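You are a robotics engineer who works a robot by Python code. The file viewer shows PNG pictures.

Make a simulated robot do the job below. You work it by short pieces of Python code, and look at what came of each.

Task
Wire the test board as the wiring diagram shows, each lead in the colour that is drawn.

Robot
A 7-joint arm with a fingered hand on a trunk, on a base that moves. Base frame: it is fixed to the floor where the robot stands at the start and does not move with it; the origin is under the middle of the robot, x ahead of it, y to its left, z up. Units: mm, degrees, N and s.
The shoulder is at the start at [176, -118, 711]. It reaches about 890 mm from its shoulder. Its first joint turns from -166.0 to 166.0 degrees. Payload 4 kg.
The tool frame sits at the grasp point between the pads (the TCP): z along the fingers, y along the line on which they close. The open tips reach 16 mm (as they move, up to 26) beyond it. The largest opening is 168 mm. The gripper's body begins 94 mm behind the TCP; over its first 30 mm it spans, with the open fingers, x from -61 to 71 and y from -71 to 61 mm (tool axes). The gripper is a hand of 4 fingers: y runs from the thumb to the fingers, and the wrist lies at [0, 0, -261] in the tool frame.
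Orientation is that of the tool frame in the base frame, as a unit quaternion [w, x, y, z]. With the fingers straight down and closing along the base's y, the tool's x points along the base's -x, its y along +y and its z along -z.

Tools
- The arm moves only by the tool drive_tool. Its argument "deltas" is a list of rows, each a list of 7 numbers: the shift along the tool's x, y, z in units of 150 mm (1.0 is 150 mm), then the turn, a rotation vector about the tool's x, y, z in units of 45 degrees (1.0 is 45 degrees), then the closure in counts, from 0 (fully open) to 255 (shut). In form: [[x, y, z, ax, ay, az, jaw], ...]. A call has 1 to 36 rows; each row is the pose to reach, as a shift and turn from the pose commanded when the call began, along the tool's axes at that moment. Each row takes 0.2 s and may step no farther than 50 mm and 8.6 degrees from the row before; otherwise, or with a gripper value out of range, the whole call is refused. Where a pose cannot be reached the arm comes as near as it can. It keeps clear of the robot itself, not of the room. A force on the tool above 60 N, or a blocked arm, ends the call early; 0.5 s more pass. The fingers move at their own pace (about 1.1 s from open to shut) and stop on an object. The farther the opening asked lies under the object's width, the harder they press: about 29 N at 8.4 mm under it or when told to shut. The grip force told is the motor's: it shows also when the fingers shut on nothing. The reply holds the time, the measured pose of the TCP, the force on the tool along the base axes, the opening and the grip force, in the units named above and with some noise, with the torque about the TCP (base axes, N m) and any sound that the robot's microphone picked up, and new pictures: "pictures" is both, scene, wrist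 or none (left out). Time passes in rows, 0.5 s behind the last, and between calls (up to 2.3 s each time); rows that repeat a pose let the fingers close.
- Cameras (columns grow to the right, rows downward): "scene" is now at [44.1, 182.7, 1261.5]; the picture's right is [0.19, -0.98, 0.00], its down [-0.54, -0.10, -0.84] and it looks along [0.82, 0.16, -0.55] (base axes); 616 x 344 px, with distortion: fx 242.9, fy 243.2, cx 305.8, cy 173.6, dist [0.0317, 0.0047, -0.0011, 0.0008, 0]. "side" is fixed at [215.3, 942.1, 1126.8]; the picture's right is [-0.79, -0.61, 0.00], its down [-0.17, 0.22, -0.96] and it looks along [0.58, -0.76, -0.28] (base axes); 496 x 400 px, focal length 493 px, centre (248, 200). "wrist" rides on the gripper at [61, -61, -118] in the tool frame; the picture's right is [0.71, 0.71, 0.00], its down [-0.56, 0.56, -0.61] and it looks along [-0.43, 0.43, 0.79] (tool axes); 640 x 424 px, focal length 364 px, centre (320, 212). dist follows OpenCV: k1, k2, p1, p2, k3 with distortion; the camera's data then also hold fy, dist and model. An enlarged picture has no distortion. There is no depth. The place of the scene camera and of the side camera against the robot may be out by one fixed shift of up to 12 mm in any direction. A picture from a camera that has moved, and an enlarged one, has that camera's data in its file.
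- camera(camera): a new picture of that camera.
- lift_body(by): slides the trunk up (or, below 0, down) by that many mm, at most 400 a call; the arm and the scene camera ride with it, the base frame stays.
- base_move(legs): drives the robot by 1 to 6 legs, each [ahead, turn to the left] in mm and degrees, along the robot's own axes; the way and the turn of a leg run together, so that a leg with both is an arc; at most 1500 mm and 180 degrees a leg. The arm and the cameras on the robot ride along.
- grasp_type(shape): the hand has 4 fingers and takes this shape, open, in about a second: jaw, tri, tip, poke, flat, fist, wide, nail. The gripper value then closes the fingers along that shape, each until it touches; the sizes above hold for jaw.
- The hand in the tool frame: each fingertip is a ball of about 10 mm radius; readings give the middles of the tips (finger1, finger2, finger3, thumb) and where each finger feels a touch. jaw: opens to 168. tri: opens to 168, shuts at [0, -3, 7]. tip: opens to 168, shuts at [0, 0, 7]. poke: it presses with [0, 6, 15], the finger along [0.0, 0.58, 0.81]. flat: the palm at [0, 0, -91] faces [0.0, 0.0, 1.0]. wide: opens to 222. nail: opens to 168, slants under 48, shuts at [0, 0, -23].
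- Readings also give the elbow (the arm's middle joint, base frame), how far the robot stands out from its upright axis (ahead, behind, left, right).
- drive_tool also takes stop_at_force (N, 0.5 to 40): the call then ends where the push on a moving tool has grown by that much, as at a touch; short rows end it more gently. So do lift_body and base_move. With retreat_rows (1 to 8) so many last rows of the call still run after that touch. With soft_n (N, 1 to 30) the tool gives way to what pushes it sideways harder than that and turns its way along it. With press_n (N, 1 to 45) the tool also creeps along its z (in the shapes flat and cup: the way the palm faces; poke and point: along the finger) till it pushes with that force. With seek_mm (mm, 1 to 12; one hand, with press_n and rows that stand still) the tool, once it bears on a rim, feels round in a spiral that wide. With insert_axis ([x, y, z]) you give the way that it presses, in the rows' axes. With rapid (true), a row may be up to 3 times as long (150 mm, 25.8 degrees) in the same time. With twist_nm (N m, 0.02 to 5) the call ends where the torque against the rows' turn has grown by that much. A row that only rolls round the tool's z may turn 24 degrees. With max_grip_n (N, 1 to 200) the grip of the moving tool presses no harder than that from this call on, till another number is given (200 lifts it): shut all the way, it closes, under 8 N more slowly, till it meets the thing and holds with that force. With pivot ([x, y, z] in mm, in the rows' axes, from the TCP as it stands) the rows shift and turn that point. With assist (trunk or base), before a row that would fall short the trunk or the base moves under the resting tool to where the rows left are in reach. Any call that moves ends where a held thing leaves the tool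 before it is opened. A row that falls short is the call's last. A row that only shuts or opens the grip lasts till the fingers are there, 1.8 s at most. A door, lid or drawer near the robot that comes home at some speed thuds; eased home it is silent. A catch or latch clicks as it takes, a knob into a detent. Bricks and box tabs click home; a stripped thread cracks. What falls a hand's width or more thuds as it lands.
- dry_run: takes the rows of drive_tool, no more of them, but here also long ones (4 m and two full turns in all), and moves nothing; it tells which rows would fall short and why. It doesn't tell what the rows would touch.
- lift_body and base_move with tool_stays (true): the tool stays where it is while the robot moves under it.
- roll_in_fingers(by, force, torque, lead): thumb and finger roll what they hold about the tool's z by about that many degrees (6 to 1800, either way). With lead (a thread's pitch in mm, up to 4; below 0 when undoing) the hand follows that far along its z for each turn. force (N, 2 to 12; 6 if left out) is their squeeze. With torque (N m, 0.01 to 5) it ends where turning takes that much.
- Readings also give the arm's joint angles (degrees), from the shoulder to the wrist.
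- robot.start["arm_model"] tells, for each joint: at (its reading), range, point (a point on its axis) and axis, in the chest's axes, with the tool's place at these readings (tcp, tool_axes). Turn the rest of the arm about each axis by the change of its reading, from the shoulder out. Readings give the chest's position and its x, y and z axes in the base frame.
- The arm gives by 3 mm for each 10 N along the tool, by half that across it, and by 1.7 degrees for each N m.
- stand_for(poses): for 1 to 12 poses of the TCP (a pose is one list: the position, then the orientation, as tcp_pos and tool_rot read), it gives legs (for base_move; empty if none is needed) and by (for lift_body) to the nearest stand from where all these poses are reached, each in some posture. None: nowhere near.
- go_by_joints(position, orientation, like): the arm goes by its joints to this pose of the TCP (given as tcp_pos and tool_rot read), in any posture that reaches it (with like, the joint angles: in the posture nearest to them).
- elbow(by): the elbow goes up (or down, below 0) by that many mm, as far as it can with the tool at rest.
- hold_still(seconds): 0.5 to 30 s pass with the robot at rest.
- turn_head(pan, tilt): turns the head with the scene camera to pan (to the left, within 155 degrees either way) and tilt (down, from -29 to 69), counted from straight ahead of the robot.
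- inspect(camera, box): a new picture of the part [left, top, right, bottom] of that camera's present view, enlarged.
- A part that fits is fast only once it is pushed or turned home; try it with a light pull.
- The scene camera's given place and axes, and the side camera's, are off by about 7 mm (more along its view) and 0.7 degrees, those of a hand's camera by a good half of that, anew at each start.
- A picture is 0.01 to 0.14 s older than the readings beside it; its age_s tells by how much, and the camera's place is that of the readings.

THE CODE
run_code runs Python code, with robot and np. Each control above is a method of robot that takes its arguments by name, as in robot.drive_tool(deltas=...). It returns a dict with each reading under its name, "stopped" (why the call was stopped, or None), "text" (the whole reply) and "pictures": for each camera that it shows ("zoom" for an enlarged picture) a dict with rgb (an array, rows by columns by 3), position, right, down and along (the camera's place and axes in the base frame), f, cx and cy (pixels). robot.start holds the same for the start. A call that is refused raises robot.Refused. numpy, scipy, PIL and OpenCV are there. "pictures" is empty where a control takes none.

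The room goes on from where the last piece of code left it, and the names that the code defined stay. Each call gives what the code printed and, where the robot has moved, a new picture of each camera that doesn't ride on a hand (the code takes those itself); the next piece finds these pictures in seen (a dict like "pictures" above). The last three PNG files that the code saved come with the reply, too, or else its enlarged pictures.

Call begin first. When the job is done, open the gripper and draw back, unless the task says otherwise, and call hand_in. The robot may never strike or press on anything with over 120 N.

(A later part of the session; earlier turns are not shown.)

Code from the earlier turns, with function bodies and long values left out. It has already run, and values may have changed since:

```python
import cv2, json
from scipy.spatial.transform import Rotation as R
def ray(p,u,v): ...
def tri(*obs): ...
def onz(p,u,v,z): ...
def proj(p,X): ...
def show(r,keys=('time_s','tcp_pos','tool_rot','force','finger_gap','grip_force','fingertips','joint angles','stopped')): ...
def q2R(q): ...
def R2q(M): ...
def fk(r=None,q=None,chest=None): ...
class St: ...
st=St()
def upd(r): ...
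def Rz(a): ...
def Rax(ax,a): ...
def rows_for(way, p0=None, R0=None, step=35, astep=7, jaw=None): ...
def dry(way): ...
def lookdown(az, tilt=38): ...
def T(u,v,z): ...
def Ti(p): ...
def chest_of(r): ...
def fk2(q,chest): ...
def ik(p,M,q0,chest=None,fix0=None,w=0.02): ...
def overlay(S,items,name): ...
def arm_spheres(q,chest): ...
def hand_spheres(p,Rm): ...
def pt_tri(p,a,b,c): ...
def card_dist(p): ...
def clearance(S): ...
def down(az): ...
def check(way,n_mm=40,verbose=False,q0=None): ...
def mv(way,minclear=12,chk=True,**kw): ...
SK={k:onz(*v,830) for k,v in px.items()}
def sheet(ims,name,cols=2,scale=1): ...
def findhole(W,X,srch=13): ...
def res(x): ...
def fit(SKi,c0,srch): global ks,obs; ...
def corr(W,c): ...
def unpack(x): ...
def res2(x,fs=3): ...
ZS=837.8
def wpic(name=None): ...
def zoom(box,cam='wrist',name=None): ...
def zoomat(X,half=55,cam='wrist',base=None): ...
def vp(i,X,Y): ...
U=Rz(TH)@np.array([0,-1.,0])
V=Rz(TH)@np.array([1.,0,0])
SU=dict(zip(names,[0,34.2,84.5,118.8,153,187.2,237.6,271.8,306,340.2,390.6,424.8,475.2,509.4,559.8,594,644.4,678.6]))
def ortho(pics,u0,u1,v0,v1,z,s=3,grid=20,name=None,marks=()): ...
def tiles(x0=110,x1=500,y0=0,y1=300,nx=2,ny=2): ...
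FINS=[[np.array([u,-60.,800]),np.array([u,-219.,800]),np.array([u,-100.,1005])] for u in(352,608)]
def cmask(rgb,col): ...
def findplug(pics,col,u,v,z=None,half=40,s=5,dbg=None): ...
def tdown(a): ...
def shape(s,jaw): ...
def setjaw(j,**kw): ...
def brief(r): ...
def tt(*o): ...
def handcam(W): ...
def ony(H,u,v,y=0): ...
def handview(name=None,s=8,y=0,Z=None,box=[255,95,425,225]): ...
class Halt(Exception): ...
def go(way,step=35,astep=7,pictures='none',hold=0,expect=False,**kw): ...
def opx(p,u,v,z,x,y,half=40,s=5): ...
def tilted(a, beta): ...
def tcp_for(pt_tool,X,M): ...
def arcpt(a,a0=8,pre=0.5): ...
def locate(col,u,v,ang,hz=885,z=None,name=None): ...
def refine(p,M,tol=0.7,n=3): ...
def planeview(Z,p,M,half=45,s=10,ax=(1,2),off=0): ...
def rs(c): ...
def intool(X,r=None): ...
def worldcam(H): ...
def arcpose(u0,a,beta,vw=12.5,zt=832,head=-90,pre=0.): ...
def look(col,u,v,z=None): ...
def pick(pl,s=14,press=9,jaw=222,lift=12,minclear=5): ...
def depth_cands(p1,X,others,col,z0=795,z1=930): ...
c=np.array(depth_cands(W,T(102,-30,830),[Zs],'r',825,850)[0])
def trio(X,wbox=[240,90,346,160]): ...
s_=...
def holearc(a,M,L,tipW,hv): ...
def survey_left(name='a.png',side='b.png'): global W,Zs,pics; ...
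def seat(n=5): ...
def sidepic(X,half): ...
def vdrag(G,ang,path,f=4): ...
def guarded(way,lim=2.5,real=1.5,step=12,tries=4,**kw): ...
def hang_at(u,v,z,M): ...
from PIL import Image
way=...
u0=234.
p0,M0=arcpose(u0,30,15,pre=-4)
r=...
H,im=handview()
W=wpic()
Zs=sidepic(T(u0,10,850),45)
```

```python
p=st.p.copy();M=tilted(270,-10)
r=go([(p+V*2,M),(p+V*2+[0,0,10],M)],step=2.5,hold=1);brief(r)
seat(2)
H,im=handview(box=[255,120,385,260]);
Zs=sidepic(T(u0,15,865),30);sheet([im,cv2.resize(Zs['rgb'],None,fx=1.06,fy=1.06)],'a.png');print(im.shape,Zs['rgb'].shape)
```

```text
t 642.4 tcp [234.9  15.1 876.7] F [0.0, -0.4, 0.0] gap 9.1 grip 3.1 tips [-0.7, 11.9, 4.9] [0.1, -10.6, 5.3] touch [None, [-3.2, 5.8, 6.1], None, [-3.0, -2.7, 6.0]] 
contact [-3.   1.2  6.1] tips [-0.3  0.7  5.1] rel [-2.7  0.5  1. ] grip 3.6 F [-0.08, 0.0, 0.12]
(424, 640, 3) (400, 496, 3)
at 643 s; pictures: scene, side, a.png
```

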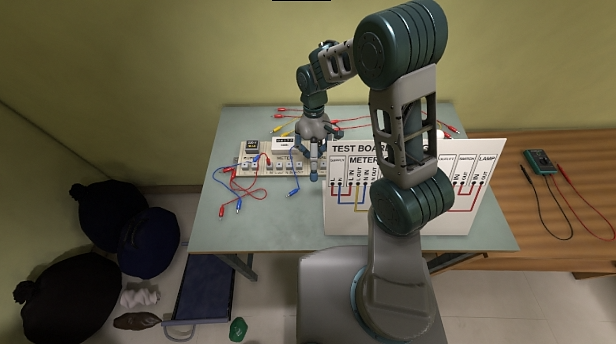

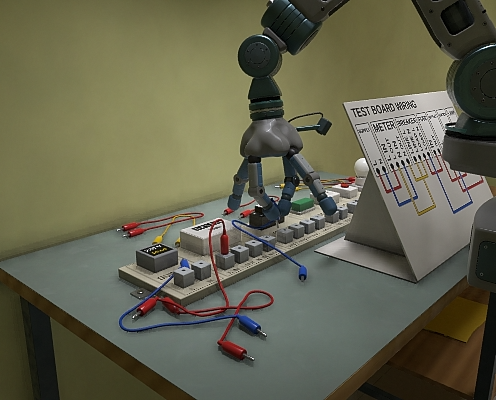

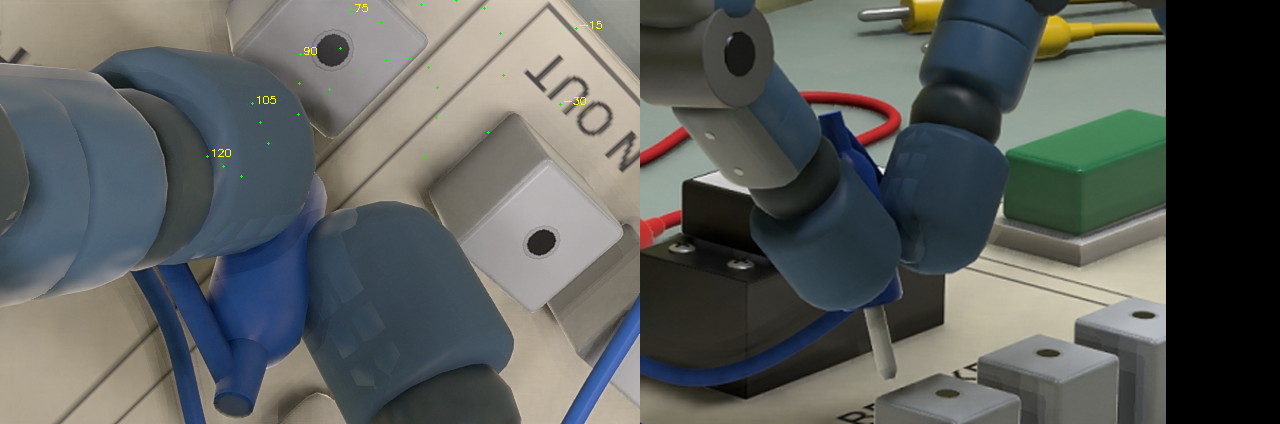

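```python
Hw=worldcam(H)
X,e=tri((Hw,233,403),(Zs,180.2,108.5));print('tail',Ti(X),intool(X),e)
for y in(0,1,2,3):
    tl=ony(H,233,403,y)
    o,d=ray(Zs,234,355.7);ot=intool(o);dt=st.R.T@d;tp=ot+dt*(y-ot[1])/dt[1]
    o,d=ray(Zs,180.2,108.5);ot=intool(o);dt=st.R.T@d;t2=ot+dt*(y-ot[1])/dt[1]
    print(y,'tail(hand)',tl,'tail(side)',t2,'tip(side)',tp,np.linalg.norm(tp-t2),np.degrees(np.arctan2((tp-t2)[2],(tp-t2)[0])))
for k,px in (('BLL',(947,394)),('BLN',(1049,353)),('BOL',(1142,315))):
    print(k,proj(Zs,T(SK[k] if isinstance(SK,dict) else 0,-0.3,ZS)) if isinstance(SK,dict) else None,((px[0]-640)/1.06,px[1]/1.06))
print(type(SK),type(SU),SK,SU)
```

```text
tail [233.7  29.3 892.2] [-11.1   1.3 -17.8] [0.8, 0.8]
0 tail(hand) [ -9.6   0.  -21. ] tail(side) [-11.6   0.  -17.1] tip(side) [-4.7  0.  37.7] 55.1451075358871 82.82514979781725
1 tail(hand) [-10.8   1.  -19.4] tail(side) [-10.7   1.  -17.3] tip(side) [-3.8  1.  37.4] 55.06140661194213 82.82514979781715
2 tail(hand) [-12.1   2.  -17.7] tail(side) [ -9.8   2.  -17.5] tip(side) [-3.   2.  37.1] 54.977705687997144 82.82514979781718
3 tail(hand) [-13.4   3.  -16.1] tail(side) [ -9.    3.  -17.7] tip(side) [-2.1  3.  36.8] 54.89400476405218 82.82514979781708
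BLL [459.6 394.5] (289.62264150943395, 371.6981132075471)
BLN [374.2 438.6] (385.8490566037736, 333.0188679245283)
BOL [283.2 485.5] (473.58490566037733, 297.1698113207547)
<class 'dict'> <class 'dict'> {'SL': array([679.8, 483.3, 837.8]), 'SN': array([676.8, 449.2, 837.8]), 'MLI': array([672.4, 399.1, 837.8]), 'MLO': array([669.4, 365. , 837.8]), 'MNI': array([666.5, 330.9, 837.8]), 'MNO': array([663.5, 296.8, 837.8]), 'BLL': array([659.1, 246.6, 837.8]), 'BLN': array([656.1, 212.5, 837.8]), 'BOL': array([653.1, 178.5, 837.8]), 'BON': array([650.1, 144.4, 837.8]), 'FI': array([645.8,  94.2, 837.8]), 'FO': array([642.8,  60.1, 837.8]), 'OL': array([638.4,   9.9, 837.8]), 'ON': array([635.4, -24.2, 837.8]), 'WI': array([631. , -74.4, 837.8]), 'WO': array([ 628. , -108.4,  837.8]), 'LI': array([ 623.6, -158.6,  837.8]), 'LO': array([ 620.7, -192.7,  837.8])} {'SL': 0, 'SN': 34.2, 'MLI': 84.5, 'MLO': 118.8, 'MNI': 153, 'MNO': 187.2, 'BLL': 237.6, 'BLN': 271.8, 'BOL': 306, 'BON': 340.2, 'FI': 390.6, 'FO': 424.8, 'OL': 475.2, 'ON': 509.4, 'WI': 559.8, 'WO': 594, 'LI': 644.4, 'LO': 678.6}
at 643 s; pictures: none, as the robot has not moved
```

```python
for k,px in (('BLL',(947,394)),('BLN',(1049,353)),('BOL',(1142,315))):
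    print(k,proj(Zs,SK[k]),((px[0]-640)/1.06,px[1]/1.06))
tipT=np.array([-3.7,1.3,37.4]);print(Ti(st.p+st.R@tipT))
for h in (270,285,300,315,330,340):
    M=tilted(h,7.7)
    for k in('BLL','BON'):
        p=tcp_for(tipT,SK[k]+[0,0,4],M);print(h,k,check([(p,M),(p-[0,0,19],M)]),Ti(p-[0,0,19]+M@[97,0,5]))
```

```text
BLL [289.7 370.2] (289.62264150943395, 371.6981132075471)
BLN [384.6 332.3] (385.8490566037736, 333.0188679245283)
BOL [474.5 296.5] (473.58490566037733, 297.1698113207547)
[233.6  12.3 839.1]
270 BLL {'clear': (-15, 'cam-card'), 'err': np.float64(0.0), 'lim': 11, 'q': [9.0, -51.0, 13.0, 136.0, 6.0, 25.0, -51.0]} [ 238.9 -104.1  841.4]
270 BON {'clear': (-15, 'cam-card'), 'err': np.float64(0.0), 'lim': 4, 'q': [22.0, -49.0, 9.0, 143.0, 4.0, 21.0, -65.0]} [ 341.5 -104.1  841.4]
285 BLL {'clear': (0, 'neck-card'), 'err': np.float64(0.0), 'lim': 11, 'q': [13.0, -53.0, 14.0, 136.0, 4.0, 24.0, -67.0]} [ 265.8 -100.2  841.4]
285 BON {'clear': (-3, 'neck-card'), 'err': np.float64(0.0), 'lim': 5, 'q': [25.0, -51.0, 9.0, 142.0, 1.0, 21.0, -80.0]} [ 368.4 -100.2  841.4]
300 BLL {'clear': (1, 'neck-card'), 'err': np.float64(0.0), 'lim': 12, 'q': [16.0, -54.0, 14.0, 135.0, 1.0, 23.0, -82.0]} [290.8 -89.5 841.4]
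300 BON {'clear': (-11, 'outer-fin'), 'err': np.float64(0.0), 'lim': 7, 'q': [29.0, -52.0, 11.0, 140.0, -1.0, 21.0, -96.0]} [393.4 -89.5 841.4]
315 BLL {'clear': (7, 'outer-fin'), 'err': np.float64(0.0), 'lim': 14, 'q': [19.0, -55.0, 15.0, 133.0, -1.0, 24.0, -98.0]} [312.2 -72.7 841.4]
315 BON {'clear': (1, 'outer-fin'), 'err': np.float64(0.0), 'lim': 9, 'q': [31.0, -53.0, 12.0, 138.0, -3.0, 23.0, -112.0]} [414.8 -72.7 841.4]
330 BLL {'clear': (-7, 'outer-fin'), 'err': np.float64(0.0), 'lim': 17, 'q': [22.0, -56.0, 17.0, 130.0, -4.0, 26.0, -114.0]} [328.4 -50.9 841.4]
330 BON {'clear': (2, 'outer-fin'), 'err': np.float64(0.0), 'lim': 12, 'q': [34.0, -54.0, 14.0, 135.0, -5.0, 25.0, -128.0]} [431.  -50.9 841.4]
340 BLL {'clear': (-3, 'outer-fin'), 'err': np.float64(0.0), 'lim': 19, 'q': [23.0, -57.0, 18.0, 128.0, -5.0, 27.0, -124.0]} [335.9 -34.4 841.4]
340 BON {'clear': (1, 'outer-fin'), 'err': np.float64(0.0), 'lim': 14, 'q': [35.0, -54.0, 15.0, 133.0, -7.0, 27.0, -138.0]} [438.5 -34.4 841.4]
at 643 s; pictures: none, as the robot has not moved
```

```python
for h in (345,355,5,15,25):
    M=tilted(h,7.7)
    for k in('BLL','BON'):
        p=tcp_for(tipT,SK[k]+[0,0,4],M);print(h,k,check([(st.p+[0,0,10]+V*15,tilted(300,0)),(p,M),(p-[0,0,19],M)]),Ti(p-[0,0,19]+M@[97,0,5]))
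```

```text
345 BLL {'clear': (8, 'outer-fin'), 'err': np.float64(0.0), 'lim': 19, 'q': [24.0, -56.0, 19.0, 128.0, -6.0, 28.0, -129.0]} [338.5 -25.7 841.4]
345 BON {'clear': (-2, 'outer-fin'), 'err': np.float64(0.0), 'lim': 15, 'q': [36.0, -54.0, 16.0, 132.0, -7.0, 28.0, -143.0]} [441.1 -25.7 841.4]
355 BLL {'clear': (14, 'outer-fin'), 'err': np.float64(0.0), 'lim': 21, 'q': [25.0, -57.0, 20.0, 126.0, -7.0, 30.0, -139.0]} [341.5  -7.8 841.4]
355 BON {'clear': (-1, 'outer-fin'), 'err': np.float64(0.0), 'lim': 17, 'q': [36.0, -54.0, 17.0, 130.0, -8.0, 29.0, -153.0]} [444.1  -7.8 841.4]
5 BLL {'clear': (16, 'outer-fin'), 'err': np.float64(0.0), 'lim': 23, 'q': [25.0, -57.0, 21.0, 123.0, -8.0, 32.0, -149.0]} [341.2  10.4 841.4]
5 BON {'clear': (3, 'outer-fin'), 'err': np.float64(0.0), 'lim': 9, 'q': [37.0, -55.0, 19.0, 128.0, -9.0, 32.0, -163.0]} [443.8  10.4 841.4]
15 BLL {'clear': (18, 'outer-fin'), 'err': np.float64(0.0), 'lim': 13, 'q': [26.0, -57.0, 23.0, 121.0, -9.0, 34.0, -159.0]} [337.8  28.2 841.4]
15 BON {'clear': (7, 'outer-fin'), 'err': np.float64(0.0), 'lim': 1, 'q': [43.0, -62.0, 22.0, 122.0, -9.0, 35.0, -171.0]} [440.4  28.2 841.4]
25 BLL {'clear': (21, 'outer-fin'), 'err': np.float64(0.0), 'lim': 3, 'q': [26.0, -57.0, 24.0, 119.0, -9.0, 36.0, -169.0]} [331.4  45.2 841.4]
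25 BON {'clear': (7, 'outer-fin'), 'err': np.float64(0.2), 'lim': 1, 'q': [112.0, -127.0, 62.0, 50.0, -21.0, 68.0, -171.0]} [434.   45.2 841.4]
at 643 s; pictures: none, as the robot has not moved
```

```python
print(FINS)
for h in (270,260,250,240):
    M=tilted(h,7.7);p=tcp_for(tipT,SK['MNO']+[0,0,4],M);print(h,check([(T(187,15,st.p[2]+6),tilted(h,-5)),(p,M),(p-[0,0,19],M)]),Ti(p-[0,0,19]+M@[97,0,5]))
```

```text
[[array([352., -60., 800.]), array([ 352., -219.,  800.]), array([ 352., -100., 1005.])], [array([608., -60., 800.]), array([ 608., -219.,  800.]), array([ 608., -100., 1005.])]]
270 {'clear': (-14, 'cam-card'), 'err': np.float64(0.0), 'lim': 16, 'q': [4.0, -51.0, 17.0, 131.0, 6.0, 27.0, -46.0]} [ 188.5 -104.1  841.4]
260 {'clear': (0, 'cam-card'), 'err': np.float64(0.0), 'lim': 16, 'q': [2.0, -49.0, 17.0, 131.0, 7.0, 28.0, -37.0]} [ 170.4 -102.8  841.4]
250 {'clear': (15, 'cam-card'), 'err': np.float64(0.0), 'lim': 17, 'q': [-1.0, -47.0, 17.0, 130.0, 8.0, 29.0, -27.0]} [152.8 -98.3 841.4]
240 {'clear': (8, 'cam-card'), 'err': np.float64(0.0), 'lim': 17, 'q': [-3.0, -44.0, 18.0, 130.0, 9.0, 31.0, -18.0]} [136.3 -90.8 841.4]
at 643 s; pictures: none, as the robot has not moved
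```

```python
M=tilted(250,7.7);p=tcp_for(tipT,SK['MNO']+[0,0,4],M)
r=mv([(st.p+[0,0,6],st.R),(T(195,14,st.p[2]+7),tilted(252,-2)),(p+[0,0,2],M),(p,M)],step=8,astep=4,hold=1);refine(p,M,0.6,2);brief(st.r)
H,im=handview(box=[255,120,385,260]);Hw=worldcam(H)
Zs=sidepic(SK['MNO']+[0,0,25],30);s_=Zs['rgb'].copy()
for X in (st.p+st.R@tipT,SK['MNO']):
    c=proj(Zs,X);cv2.circle(s_,(int(c[0]),int(c[1])),2,(0,255,0),-1)
c=proj(Hw,SK['MNO']);cv2.circle(im,(int(c[0]),int(c[1])),2,(255,0,0),-1)
sheet([im,s_],'a.png');print(Ti(st.p+st.R@tipT))
```

```text
Traceback (most recent call last):
  File "code121", line 3, in <module>
    r=mv([(st.p+[0,0,6],st.R),(T(195,14,st.p[2]+7),tilted(252,-2)),(p+[0,0,2],M),(p,M)],step=8,astep=4,hold=1);refine(p,M,0.6,2);brief(st.r)
  File "code18", line 18, in mv
    if c['clear'][0]<minclear or c['err']>3: raise RuntimeError(str(c))
                                             ^^^^^^^^^^^^^^^^^^^^^^^^^^
RuntimeError: {'clear': (7, 'cam-card'), 'err': np.float64(0.0), 'lim': 17, 'q': [-1.0, -47.0, 14.0, 130.0, 8.0, 33.0, -28.0]}
at 643 s; pictures: none, as the robot has not moved
```

```python
w=[(T(228,22,st.p[2]+5),tilted(270,-10)),(T(186,22,st.p[2]+5),tilted(258,-8)),(T(186,8,st.p[2]+4),tilted(248,0)),(p+[0,0,2],M),(p,M)]
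print([check(w[:k])['clear'] for k in range(1,6)])
r=mv(w,step=8,astep=4,hold=1,minclear=8);refine(p,M,0.6,2);brief(st.r)
H,im=handview(box=[255,120,385,260]);Hw=worldcam(H)
Zs=sidepic(SK['MNO']+[0,0,25],30);s_=Zs['rgb'].copy()
for X in (st.p+st.R@tipT,SK['MNO']):
    c=proj(Zs,X);cv2.circle(s_,(int(c[0]),int(c[1])),2,(0,255,0),-1)
c=proj(Hw,SK['MNO']);cv2.circle(im,(int(c[0]),int(c[1])),2,(255,0,0),-1)
sheet([im,s_],'a.png');print(Ti(st.p+st.R@tipT))
```

```text
[(35, 'cam-card'), (23, 'cam-card'), (18, 'cam-card'), (18, 'cam-card'), (18, 'cam-card')]
clearance now (22, 'cam-card')
t 648.4 tcp [186.1  -7.5 879.9] F [0.2, -0.1, -0.1] gap 9.4 grip 3.3 tips [-0.7, 11.9, 4.9] [0.8, -10.1, 5.6] touch [None, [-3.3, 7.8, 5.7], None, [-2.7, -3.2, 5.7]] 
[187.8   1.  843.3]
at 648 s; pictures: scene, side, a.png
```

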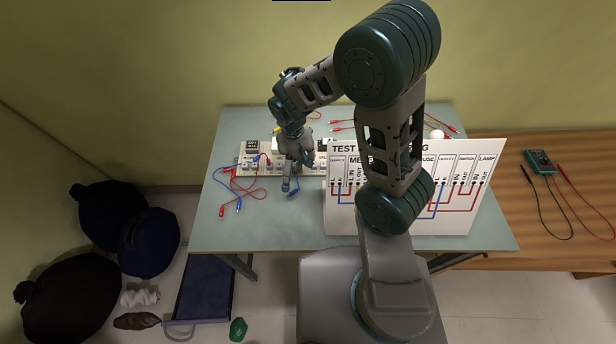

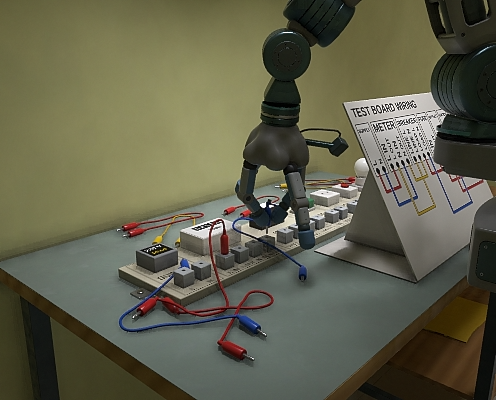

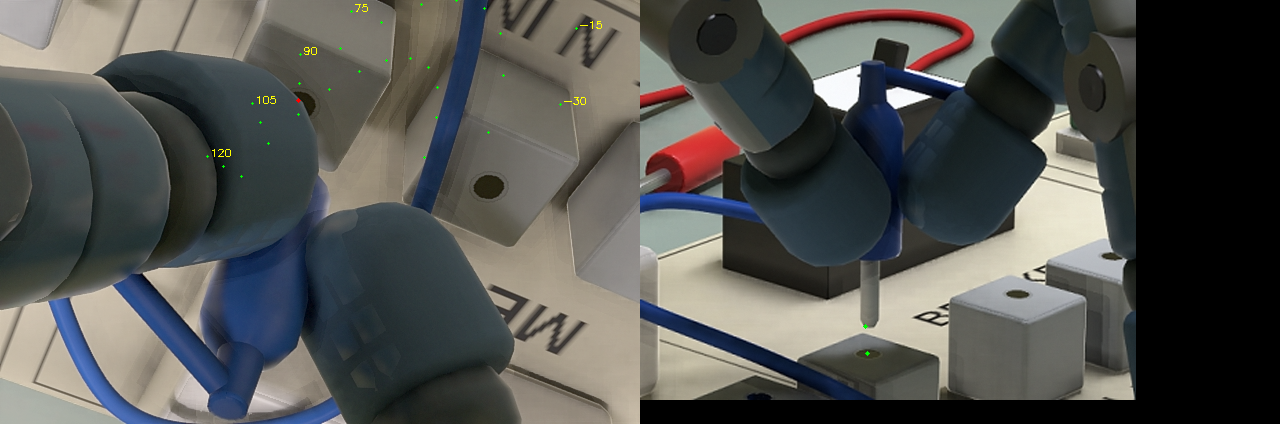

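```python
p1=st.p-0.9*U-0.6*V
r=go([(p1-[0,0,3],M)],step=1.5,hold=1);print(Ti(st.p+st.R@tipT))
r=go([(p1-[0,0,14],M)],step=1,stop_at_force=3.5,expect=True);brief(r);print(Ti(st.p+st.R@tipT),r['stopped'])
Zs=sidepic(SK['MNO']+[0,0,25],30);H,im=handview(box=[255,120,385,260]);sheet([im,Zs],'a.png');seat(2)
```

```text
[186.1   1.1 840.1]
t 651.8 tcp [186.   -8.4 864.9] F [-0.6, 0.1, 0.2] gap 8.5 grip 3.9 tips [-0.1, 12.1, 5.8] [-0.1, -9.5, 5.3] touch [None, [-5.7, 5.8, 6.2], None, [-6.2, -2.8, 6.8]] 
[187.8   0.1 828.3] None
contact [-5.8  1.6  6.8] tips [-0.1  1.3  5.5] rel [-5.7  0.3  1.2] grip 3.9 F [-0.99, 0.37, 0.29]
at 653 s; pictures: scene, side, a.png
```

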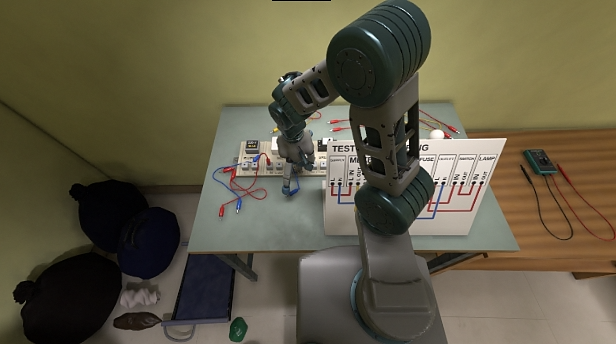

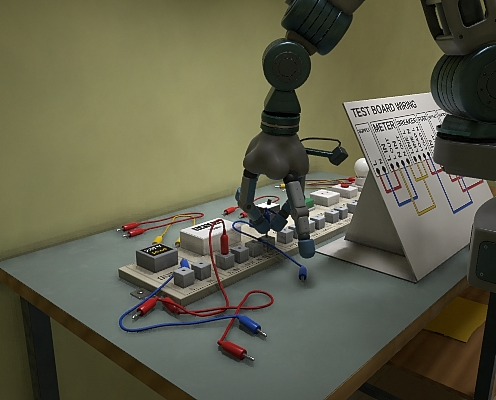

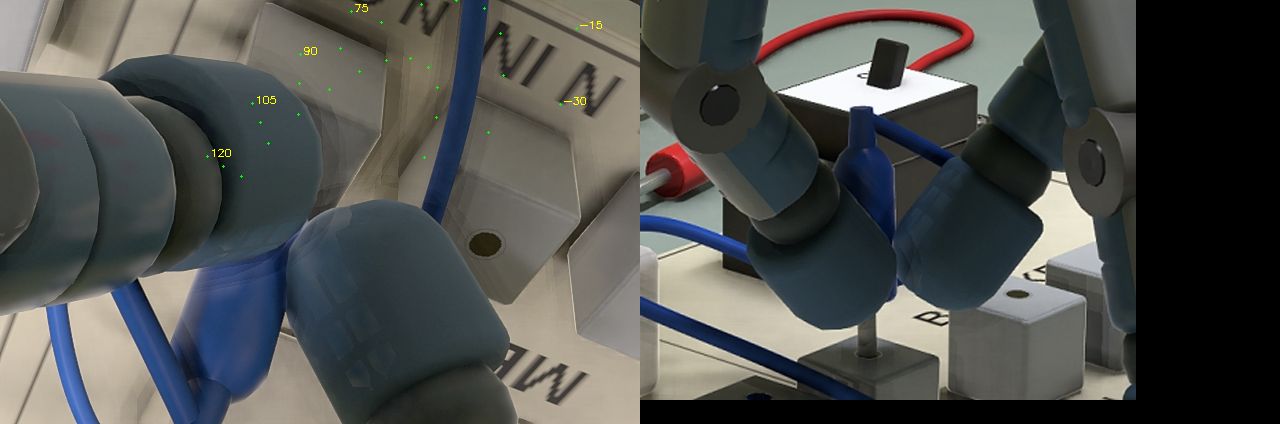

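```python
r=setjaw(218,max_grip_n=200,n=2);brief(r)
M=tdown(250);hole=T(187.5,-0.3,ZS)
p=tcp_for([0,0,6],hole+[0,0,11+17],M)
r=go([(p,M)],step=5,astep=4,hold=1);refine(p,M,0.6,2);brief(st.r)
Zs=sidepic(SK['MNO']+[0,0,25],30);H,im=handview(box=[255,120,385,260]);sheet([im,Zs],'a.png')
```

```text
t 654.0 tcp [186.2  -8.3 864.7] F [-0.07, 0.42, 0.46] gap 24.6 grip 0.0 tips [0.3, 21.0, 7.2] [-0.1, -21.3, 5.9] touch None 
t 656.2 tcp [187.4   0.7 871. ] F [0.1, 0.7, -0.7] gap 24.8 grip 0.1 tips [0.3, 21.0, 7.2] [-0.1, -21.3, 5.9] touch None
at 656 s; pictures: scene, side, a.png
```

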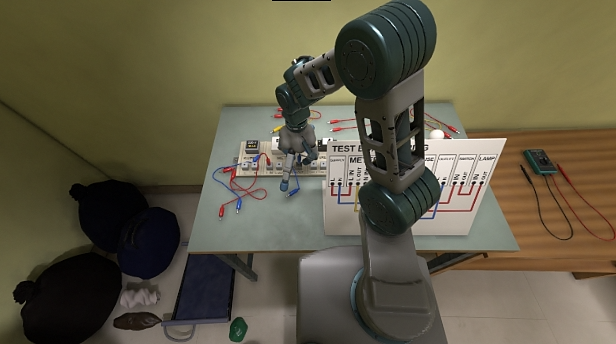

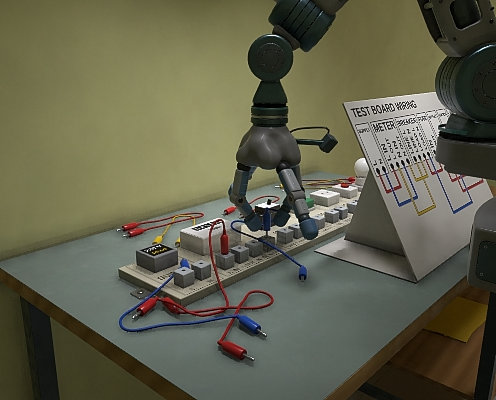

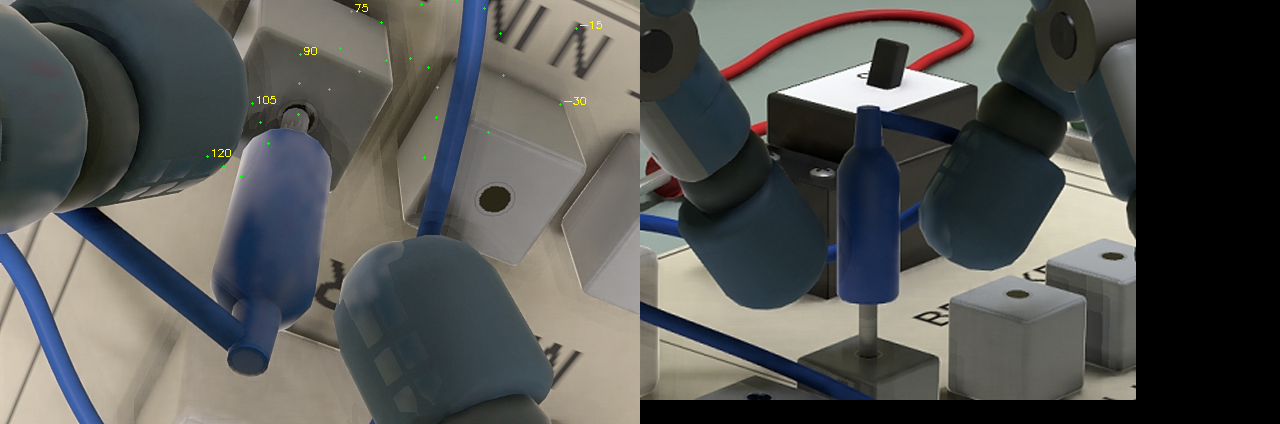

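```python
go([(st.p-0.8*V,M)],hold=1)
r=setjaw(255,max_grip_n=6,n=5);r=setjaw(255,max_grip_n=20,n=3);c=seat(2)
tipT=intool(hole-[0,0,4]);print('tipT',tipT,st.r['fingertips'])
r=go([(st.p+[0,0,25],M)],step=5,hold=1);brief(r)
M=tdown(150);hB=T(340.5,-0.3,ZS);p=tcp_for(tipT,hB+[0,0,5],M)
w=[(T(190,25,905),tdown(240)),(T(215,35,905),tdown(160)),(T(330,25,905),M),(p+[0,0,10],M),(p,M)]
print([check(w[:k]) for k in range(1,6)])
```

```text
contact [-2.8  0.6  6.5] tips [0.4 0.5 6. ] rel [-3.2  0.1  0.5] grip 20.0 F [-0.56, 0.44, -0.03]
tipT [ 0.6 -0.7 36.9] [[98.4, 0.4, 4.6], [0.6, 12.3, 7.0], [-98.2, 0.2, 3.7], [0.2, -11.3, 5.1]]
t 662.0 tcp [186.6  -2.3 897. ] F [-0.5, 0.8, 0.1] gap 5.7 grip 19.8 tips [0.6, 12.3, 7.0] [0.2, -11.3, 5.1] touch [None, [-2.0, 5.6, 7.3], None, [-2.7, -5.1, 5.6]] 
[{'clear': (27, 'cam-card'), 'err': np.float64(0.0), 'lim': 29, 'q': [1.0, -37.0, 17.0, 118.0, -0.0, 46.0, -24.0]}, {'clear': (27, 'cam-card'), 'err': np.float64(0.0), 'lim': 25, 'q': [-6.0, -22.0, 14.0, 122.0, -0.0, 44.0, 48.0]}, {'clear': (27, 'cam-card'), 'err': np.float64(0.0), 'lim': 15, 'q': [4.0, -19.0, 7.0, 132.0, -0.0, 42.0, 44.0]}, {'clear': (21, 'palm-card'), 'err': np.float64(0.0), 'lim': 9, 'q': [6.0, -19.0, 5.0, 138.0, -0.0, 37.0, 44.0]}, {'clear': (21, 'palm-card'), 'err': np.float64(0.0), 'lim': 8, 'q': [6.0, -19.0, 7.0, 139.0, -0.0, 35.0, 44.0]}]
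at 662 s; pictures: scene, side
```

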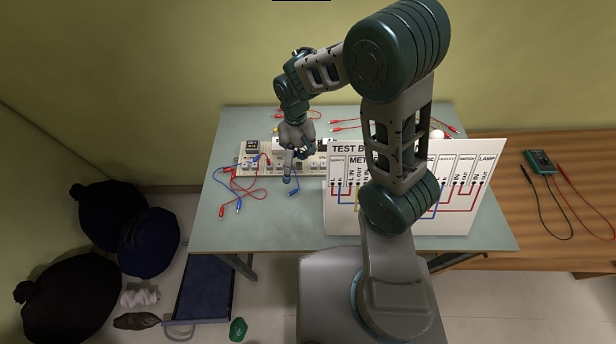

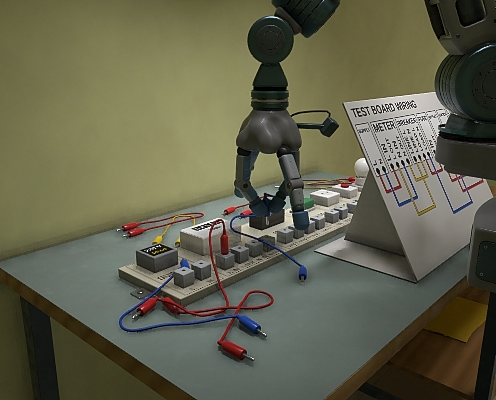

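```python
H,im=handview(box=[255,120,385,260]);Zs=sidepic(st.p-[0,0,10],30);sheet([im,Zs],'a.png');seat(2);print(st.r['finger_gap'],st.r['fingertips'])
```

```text
contact [-2.6  0.5  6.8] tips [0.4 0.5 6. ] rel [-3.   0.   0.7] grip 20.3 F [-0.03, -0.1, -0.1]
5.7 [[98.4, 0.4, 4.6], [0.6, 12.3, 7.0], [-98.2, 0.2, 3.7], [0.2, -11.3, 5.1]]
at 663 s; pictures: scene, side, a.png
```

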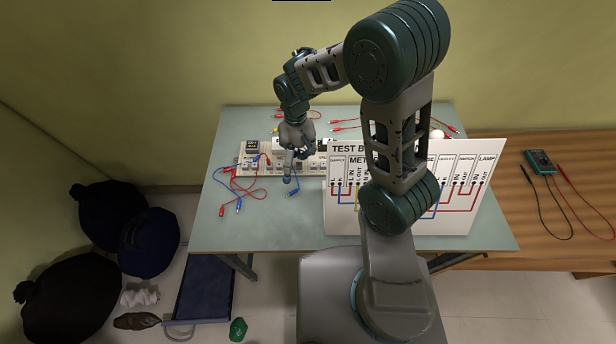

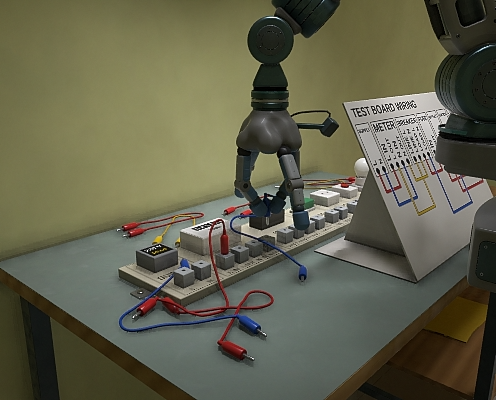

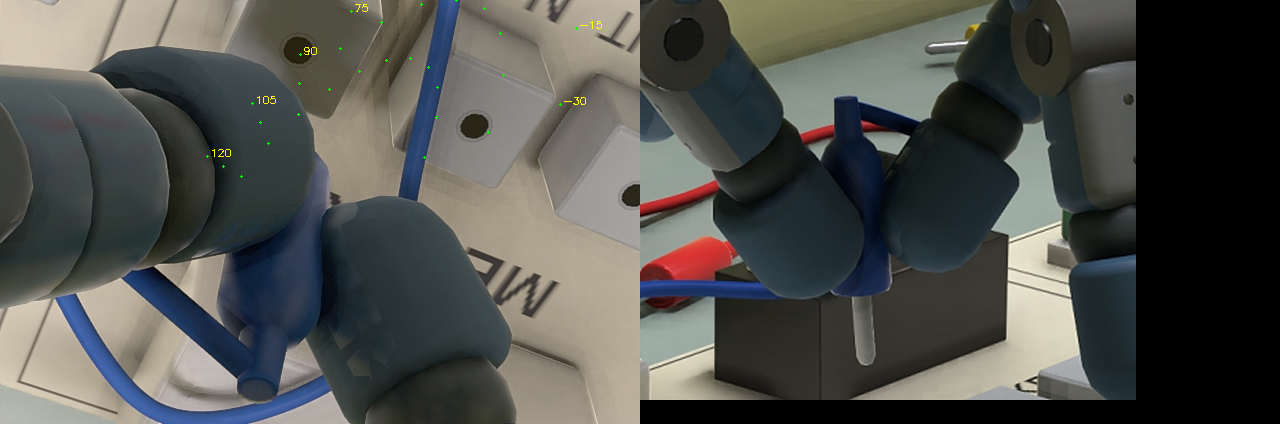

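```python
def axis_hs(H,ht,Zs,stail,stip,cy=None):
    Hw=worldcam(H);X,e=tri((Hw,*ht),(Zs,*stail));tl=intool(X)
    o,d=ray(Zs,*stip);ot=intool(o);dt=st.R.T@d
    # tip on the side ray, such that the axis passes the pinch plane at y=cy
    best=None;s0=(tl-ot)@dt
    for s in np.arange(s0-10,s0+40,0.1):
        tp=ot+dt*s;q=tl+(tp-tl)*(6-tl[2])/(tp[2]-tl[2]);err=abs(q[1]-cy)
        if best is None or err<best[0]: best=(err,tp,q)
    tp=best[1];d=(tp-tl)/np.linalg.norm(tp-tl);print('tail',tl,e,'tip',tp,'at pinch',best[2],'len',np.linalg.norm(tp-tl).round(1),'dir',d.round(3).tolist())
    return tl,tp,d
for cy in(-0.5,0.5,1.5): tl,tp,d=axis_hs(H,(257,385),Zs,(206,98),(226,364),cy)
```

```text
tail [ -7.7   1.8 -18.3] [0.1, 0.1] tip [-7.8 -3.7 39.5] at pinch [-7.7 -0.5  6. ] len 58.1 dir [-0.003, -0.095, 0.996]
tail [ -7.7   1.8 -18.3] [0.1, 0.1] tip [-3.6 -1.2 37.8] at pinch [-5.9  0.5  6. ] len 56.3 dir [0.072, -0.053, 0.996]
tail [ -7.7   1.8 -18.3] [0.1, 0.1] tip [ 0.3  1.1 36.3] at pinch [-4.1  1.5  6. ] len 55.1 dir [0.145, -0.012, 0.989]
at 663 s; pictures: none, as the robot has not moved
```

```python
def toolray(P,u,v):
    o,d=ray(P,u,v);return intool(o),st.R.T@d
def meet(rs):
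    A=np.zeros((3,3));b=np.zeros(3)
    for o,d in rs: Mx=np.eye(3)-np.outer(d,d);A+=Mx;b+=Mx@o
    X=np.linalg.solve(A,b);return X,[round(float(np.linalg.norm(np.cross(X-o,d))),1) for o,d in rs]
ray1=toolray(Zs,226,364)
tipT=np.array([-2.,0,37]);p=tcp_for(tipT,hB+[0,0,7],M)
r=mv([(T(190,25,905),tdown(240)),(T(215,35,905),tdown(160))],step=15,astep=6)
r=mv([(T(330,25,905),M),(p+[0,0,10],M),(p,M)],step=15,hold=1);brief(r)
H,im=handview(box=[255,120,385,260]);Zs=sidepic(hB+[0,0,28],30);sheet([im,Zs],'a.png');seat(2)
Image.fromarray(sidepic(T(260,-20,850),90)['rgb']).resize((744,600),Image.LANCZOS).save('b.png')
```

```text
t 669.0 tcp [339.7  -1.5 880.4] F [0.1, 0.3, 0.2] gap 5.7 grip 19.9 tips [0.6, 12.3, 7.0] [0.1, -10.3, 5.3] touch [None, [-2.8, 6.4, 7.4], None, [-3.8, -5.5, 6.4]] 
contact [-2.6  0.3  6.6] tips [0.3 1.  6.2] rel [-3.  -0.7  0.4] grip 20.0 F [0.36, 0.17, -0.25]
at 670 s; pictures: scene, side, a.png, b.png
```

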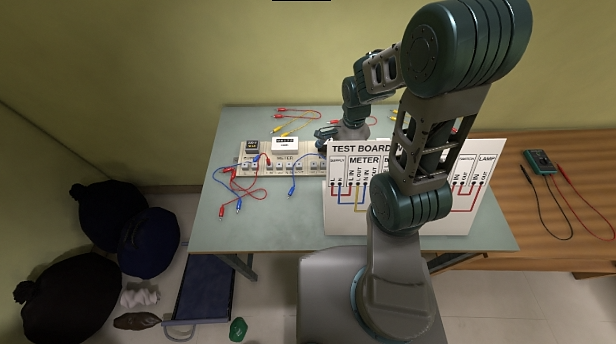

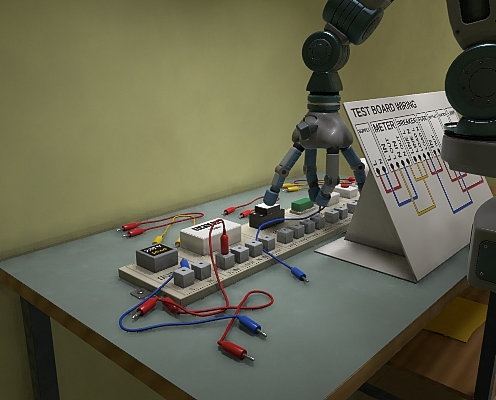

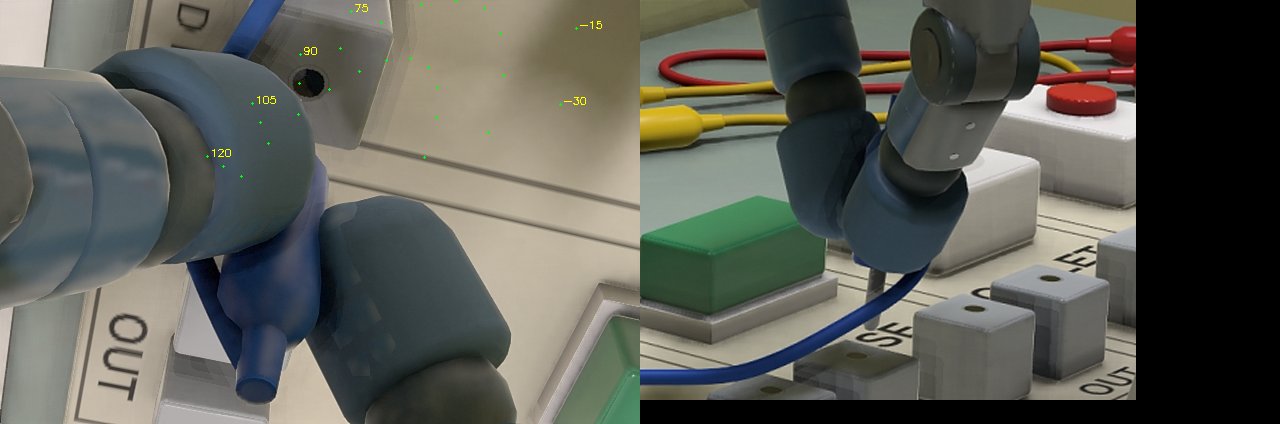

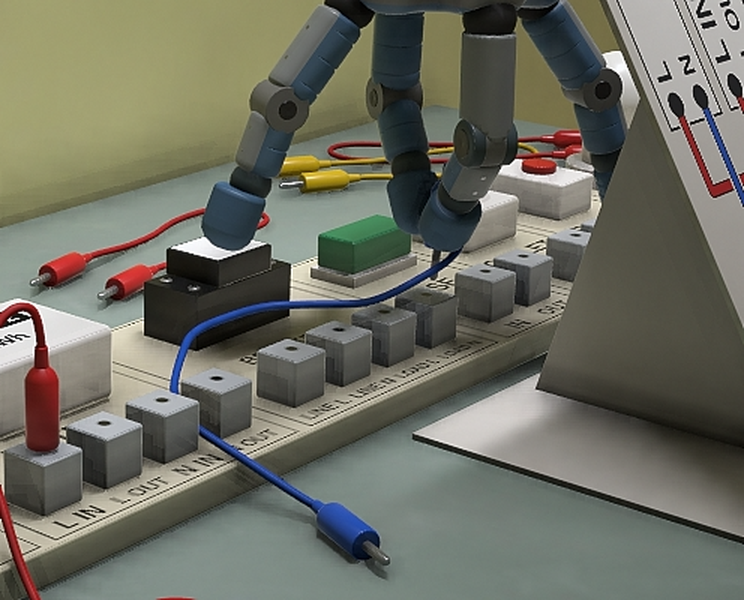

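```python
tipT,e=meet([ray1,toolray(Zs,232,330)]);print(tipT,e,Ti(st.p+st.R@tipT))
Hw=worldcam(H);print('hole by hand cam',Ti(onz(Hw,310,83,ZS)),'side',proj(Zs,hB),'seen',(217,356))
tl=np.array([-7.7,1.8,-18.3]);d=(tipT-tl)/np.linalg.norm(tipT-tl);print(d.round(3).tolist())
def upright(M,d):
    w=M@d;ax=np.cross(w,[0,0,-1.]);s=np.linalg.norm(ax)
    return R.from_rotvec(ax/s*np.arcsin(s)).as_matrix()@M if s>1e-6 else M
Mi=upright(tdown(150),d);p=tcp_for(tipT,hB+[0,0,3],Mi);print(check([(p,Mi),(p-[0,0,18],Mi)]),Ti(p-[0,0,18]+Mi@[98,0,5]))
```

```text
[-2.8 -0.8 37.8] [0.3, 0.3] [342.7  -2.6 844.3]
hole by hand cam [340.4   1.  837.8] side [217.7 355. ] seen (217, 356)
[0.087, -0.046, 0.995]
{'clear': (27, 'palm-card'), 'err': np.float64(0.0), 'lim': 10, 'q': [4.0, -25.0, 12.0, 137.0, 6.0, 33.0, 47.0]} [250.8  50.9 846.7]
at 670 s; pictures: none, as the robot has not moved
```

```python
hB=T(340.5,0.2,ZS);p=tcp_for(tipT,hB+[0,0,3],Mi)
r=go([(p+[0,0,3],Mi),(p,Mi)],step=3,astep=3,hold=1);refine(p,Mi,0.6,3);print(Ti(st.p+st.R@tipT))
r=go([(p-[0,0,12],Mi)],step=1,stop_at_force=5,expect=True);brief(r);print(Ti(st.p+st.R@tipT),r['stopped'])
H,im=handview(box=[255,120,385,260]);Zs=sidepic(hB+[0,0,18],25);sheet([im,Zs],'a.png');seat(2)
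```

```text
[340.4   0.8 840.5]
t 675.2 tcp [334.1   2.  868.7] F [-0.2, 0.8, 4.1] gap 5.8 grip 20.1 tips [0.6, 12.3, 7.0] [-0.8, -10.1, 5.0] touch [None, [-2.2, 5.9, 6.5], None, [-2.3, -4.1, 6.2]] 
[339.8  -0.1 831.3] None
contact [-1.9  1.   6.9] tips [-0.1  1.1  6. ] rel [-1.8 -0.1  0.9] grip 19.7 F [-0.68, 0.27, 3.94]
at 676 s; pictures: scene, side, a.png
```

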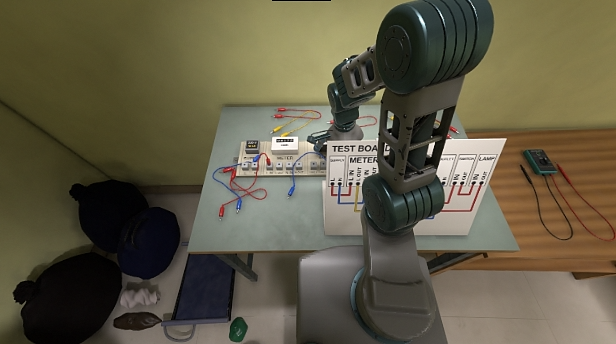

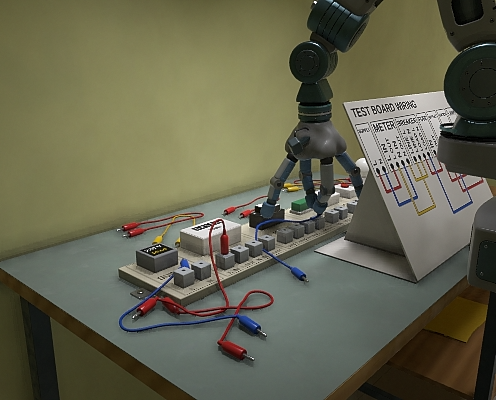

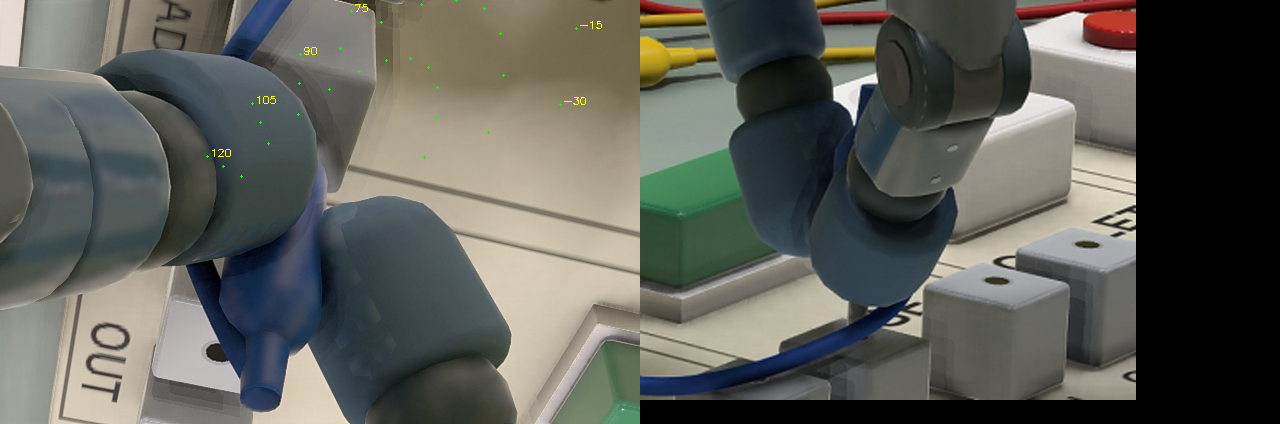

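```python
p2=tcp_for(tipT,hB,Mi)
for dz in (12,15.5,18.5):
    r=go([(p2-[0,0,dz],Mi)],step=1.2,stop_at_force=14,expect=True,hold=2);brief(r);print(Ti(st.p+st.R@tipT),r['stopped'])
    if r['stopped']: break
H,im=handview(box=[255,120,385,260]);Zs=sidepic(hB+[0,0,18],25);sheet([im,Zs],'a.png')
```

```text
t 677.8 tcp [334.8   1.8 864.6] F [0.39, 2.34, 7.38] gap 6.1 grip 20.0 tips [0.6, 12.3, 7.0] [-0.8, -10.1, 5.0] touch [None, [-2.3, 6.4, 7.3], None, [-2.1, -3.4, 6.1]] 
[340.8  -0.6 827.2] None
t 679.4 tcp [333.3   2.8 859.1] F [-0.9, 3.13, 10.68] gap 6.4 grip 19.6 tips [0.1, 11.9, 5.6] [-0.8, -10.1, 5.0] touch [None, [-1.8, 6.3, 5.4], None, [-2.3, -5.3, 6.0]] 
[338.9   0.4 821.7] None
t 680.6 tcp [334.    3.  857.9] F [-0.91, 5.15, 10.37] gap 6.5 grip 20.0 tips [0.1, 11.9, 5.6] [-0.8, -10.1, 5.0] touch [None, [-2.2, 5.9, 6.3], None, [-2.6, -4.6, 5.5]] 
[339.7   0.8 820.5] None
at 681 s; pictures: scene, side, a.png
```

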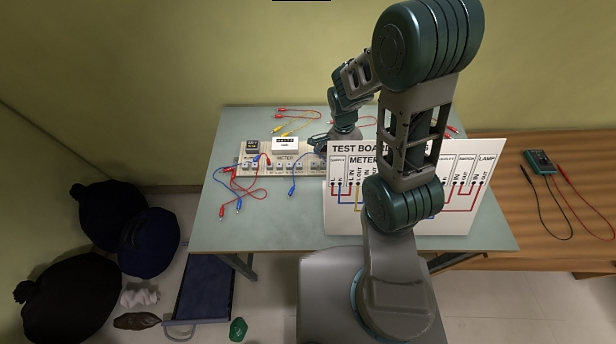

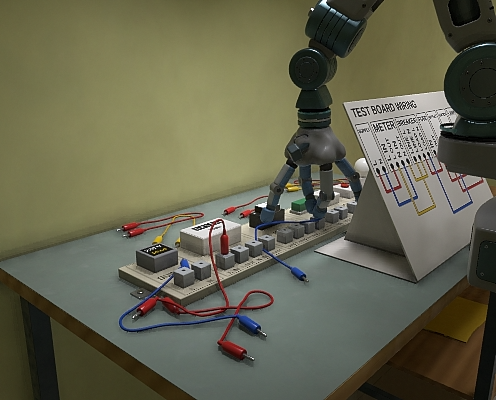

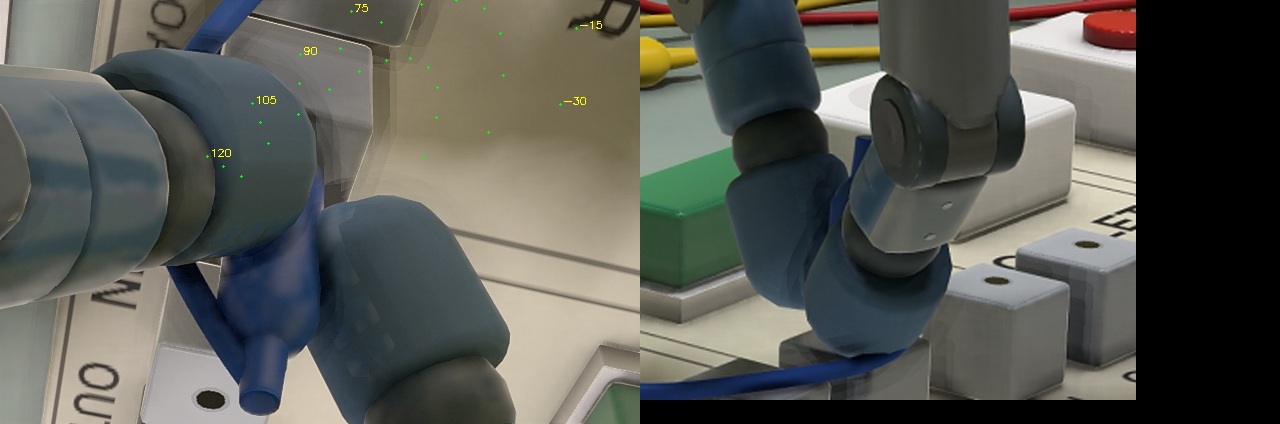

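```python
r=go([(st.p+[0,0,1],None)],hold=1)
r=setjaw(218,max_grip_n=200,n=2)
r=go([(T(338,2,885),tdown(150)),(T(335,8,930),tdown(150))],step=8,hold=1);brief(r)
Zs=sidepic(hB+[0,0,14],18);Z2=sidepic(SK['MLI']+[0,0,14],22);H,im=handview(box=[230,40,420,230]);sheet([Zs,Z2,im,wpic()],'a.png')
```

```text
t 685.9 tcp [338.3   8.  926.9] F [0.4, 0.8, 0.0] gap 24.2 grip 0.0 tips [0.1, 22.2, 7.7] [-0.3, -22.0, 7.3] touch None
at 686 s; pictures: scene, side, a.png
```

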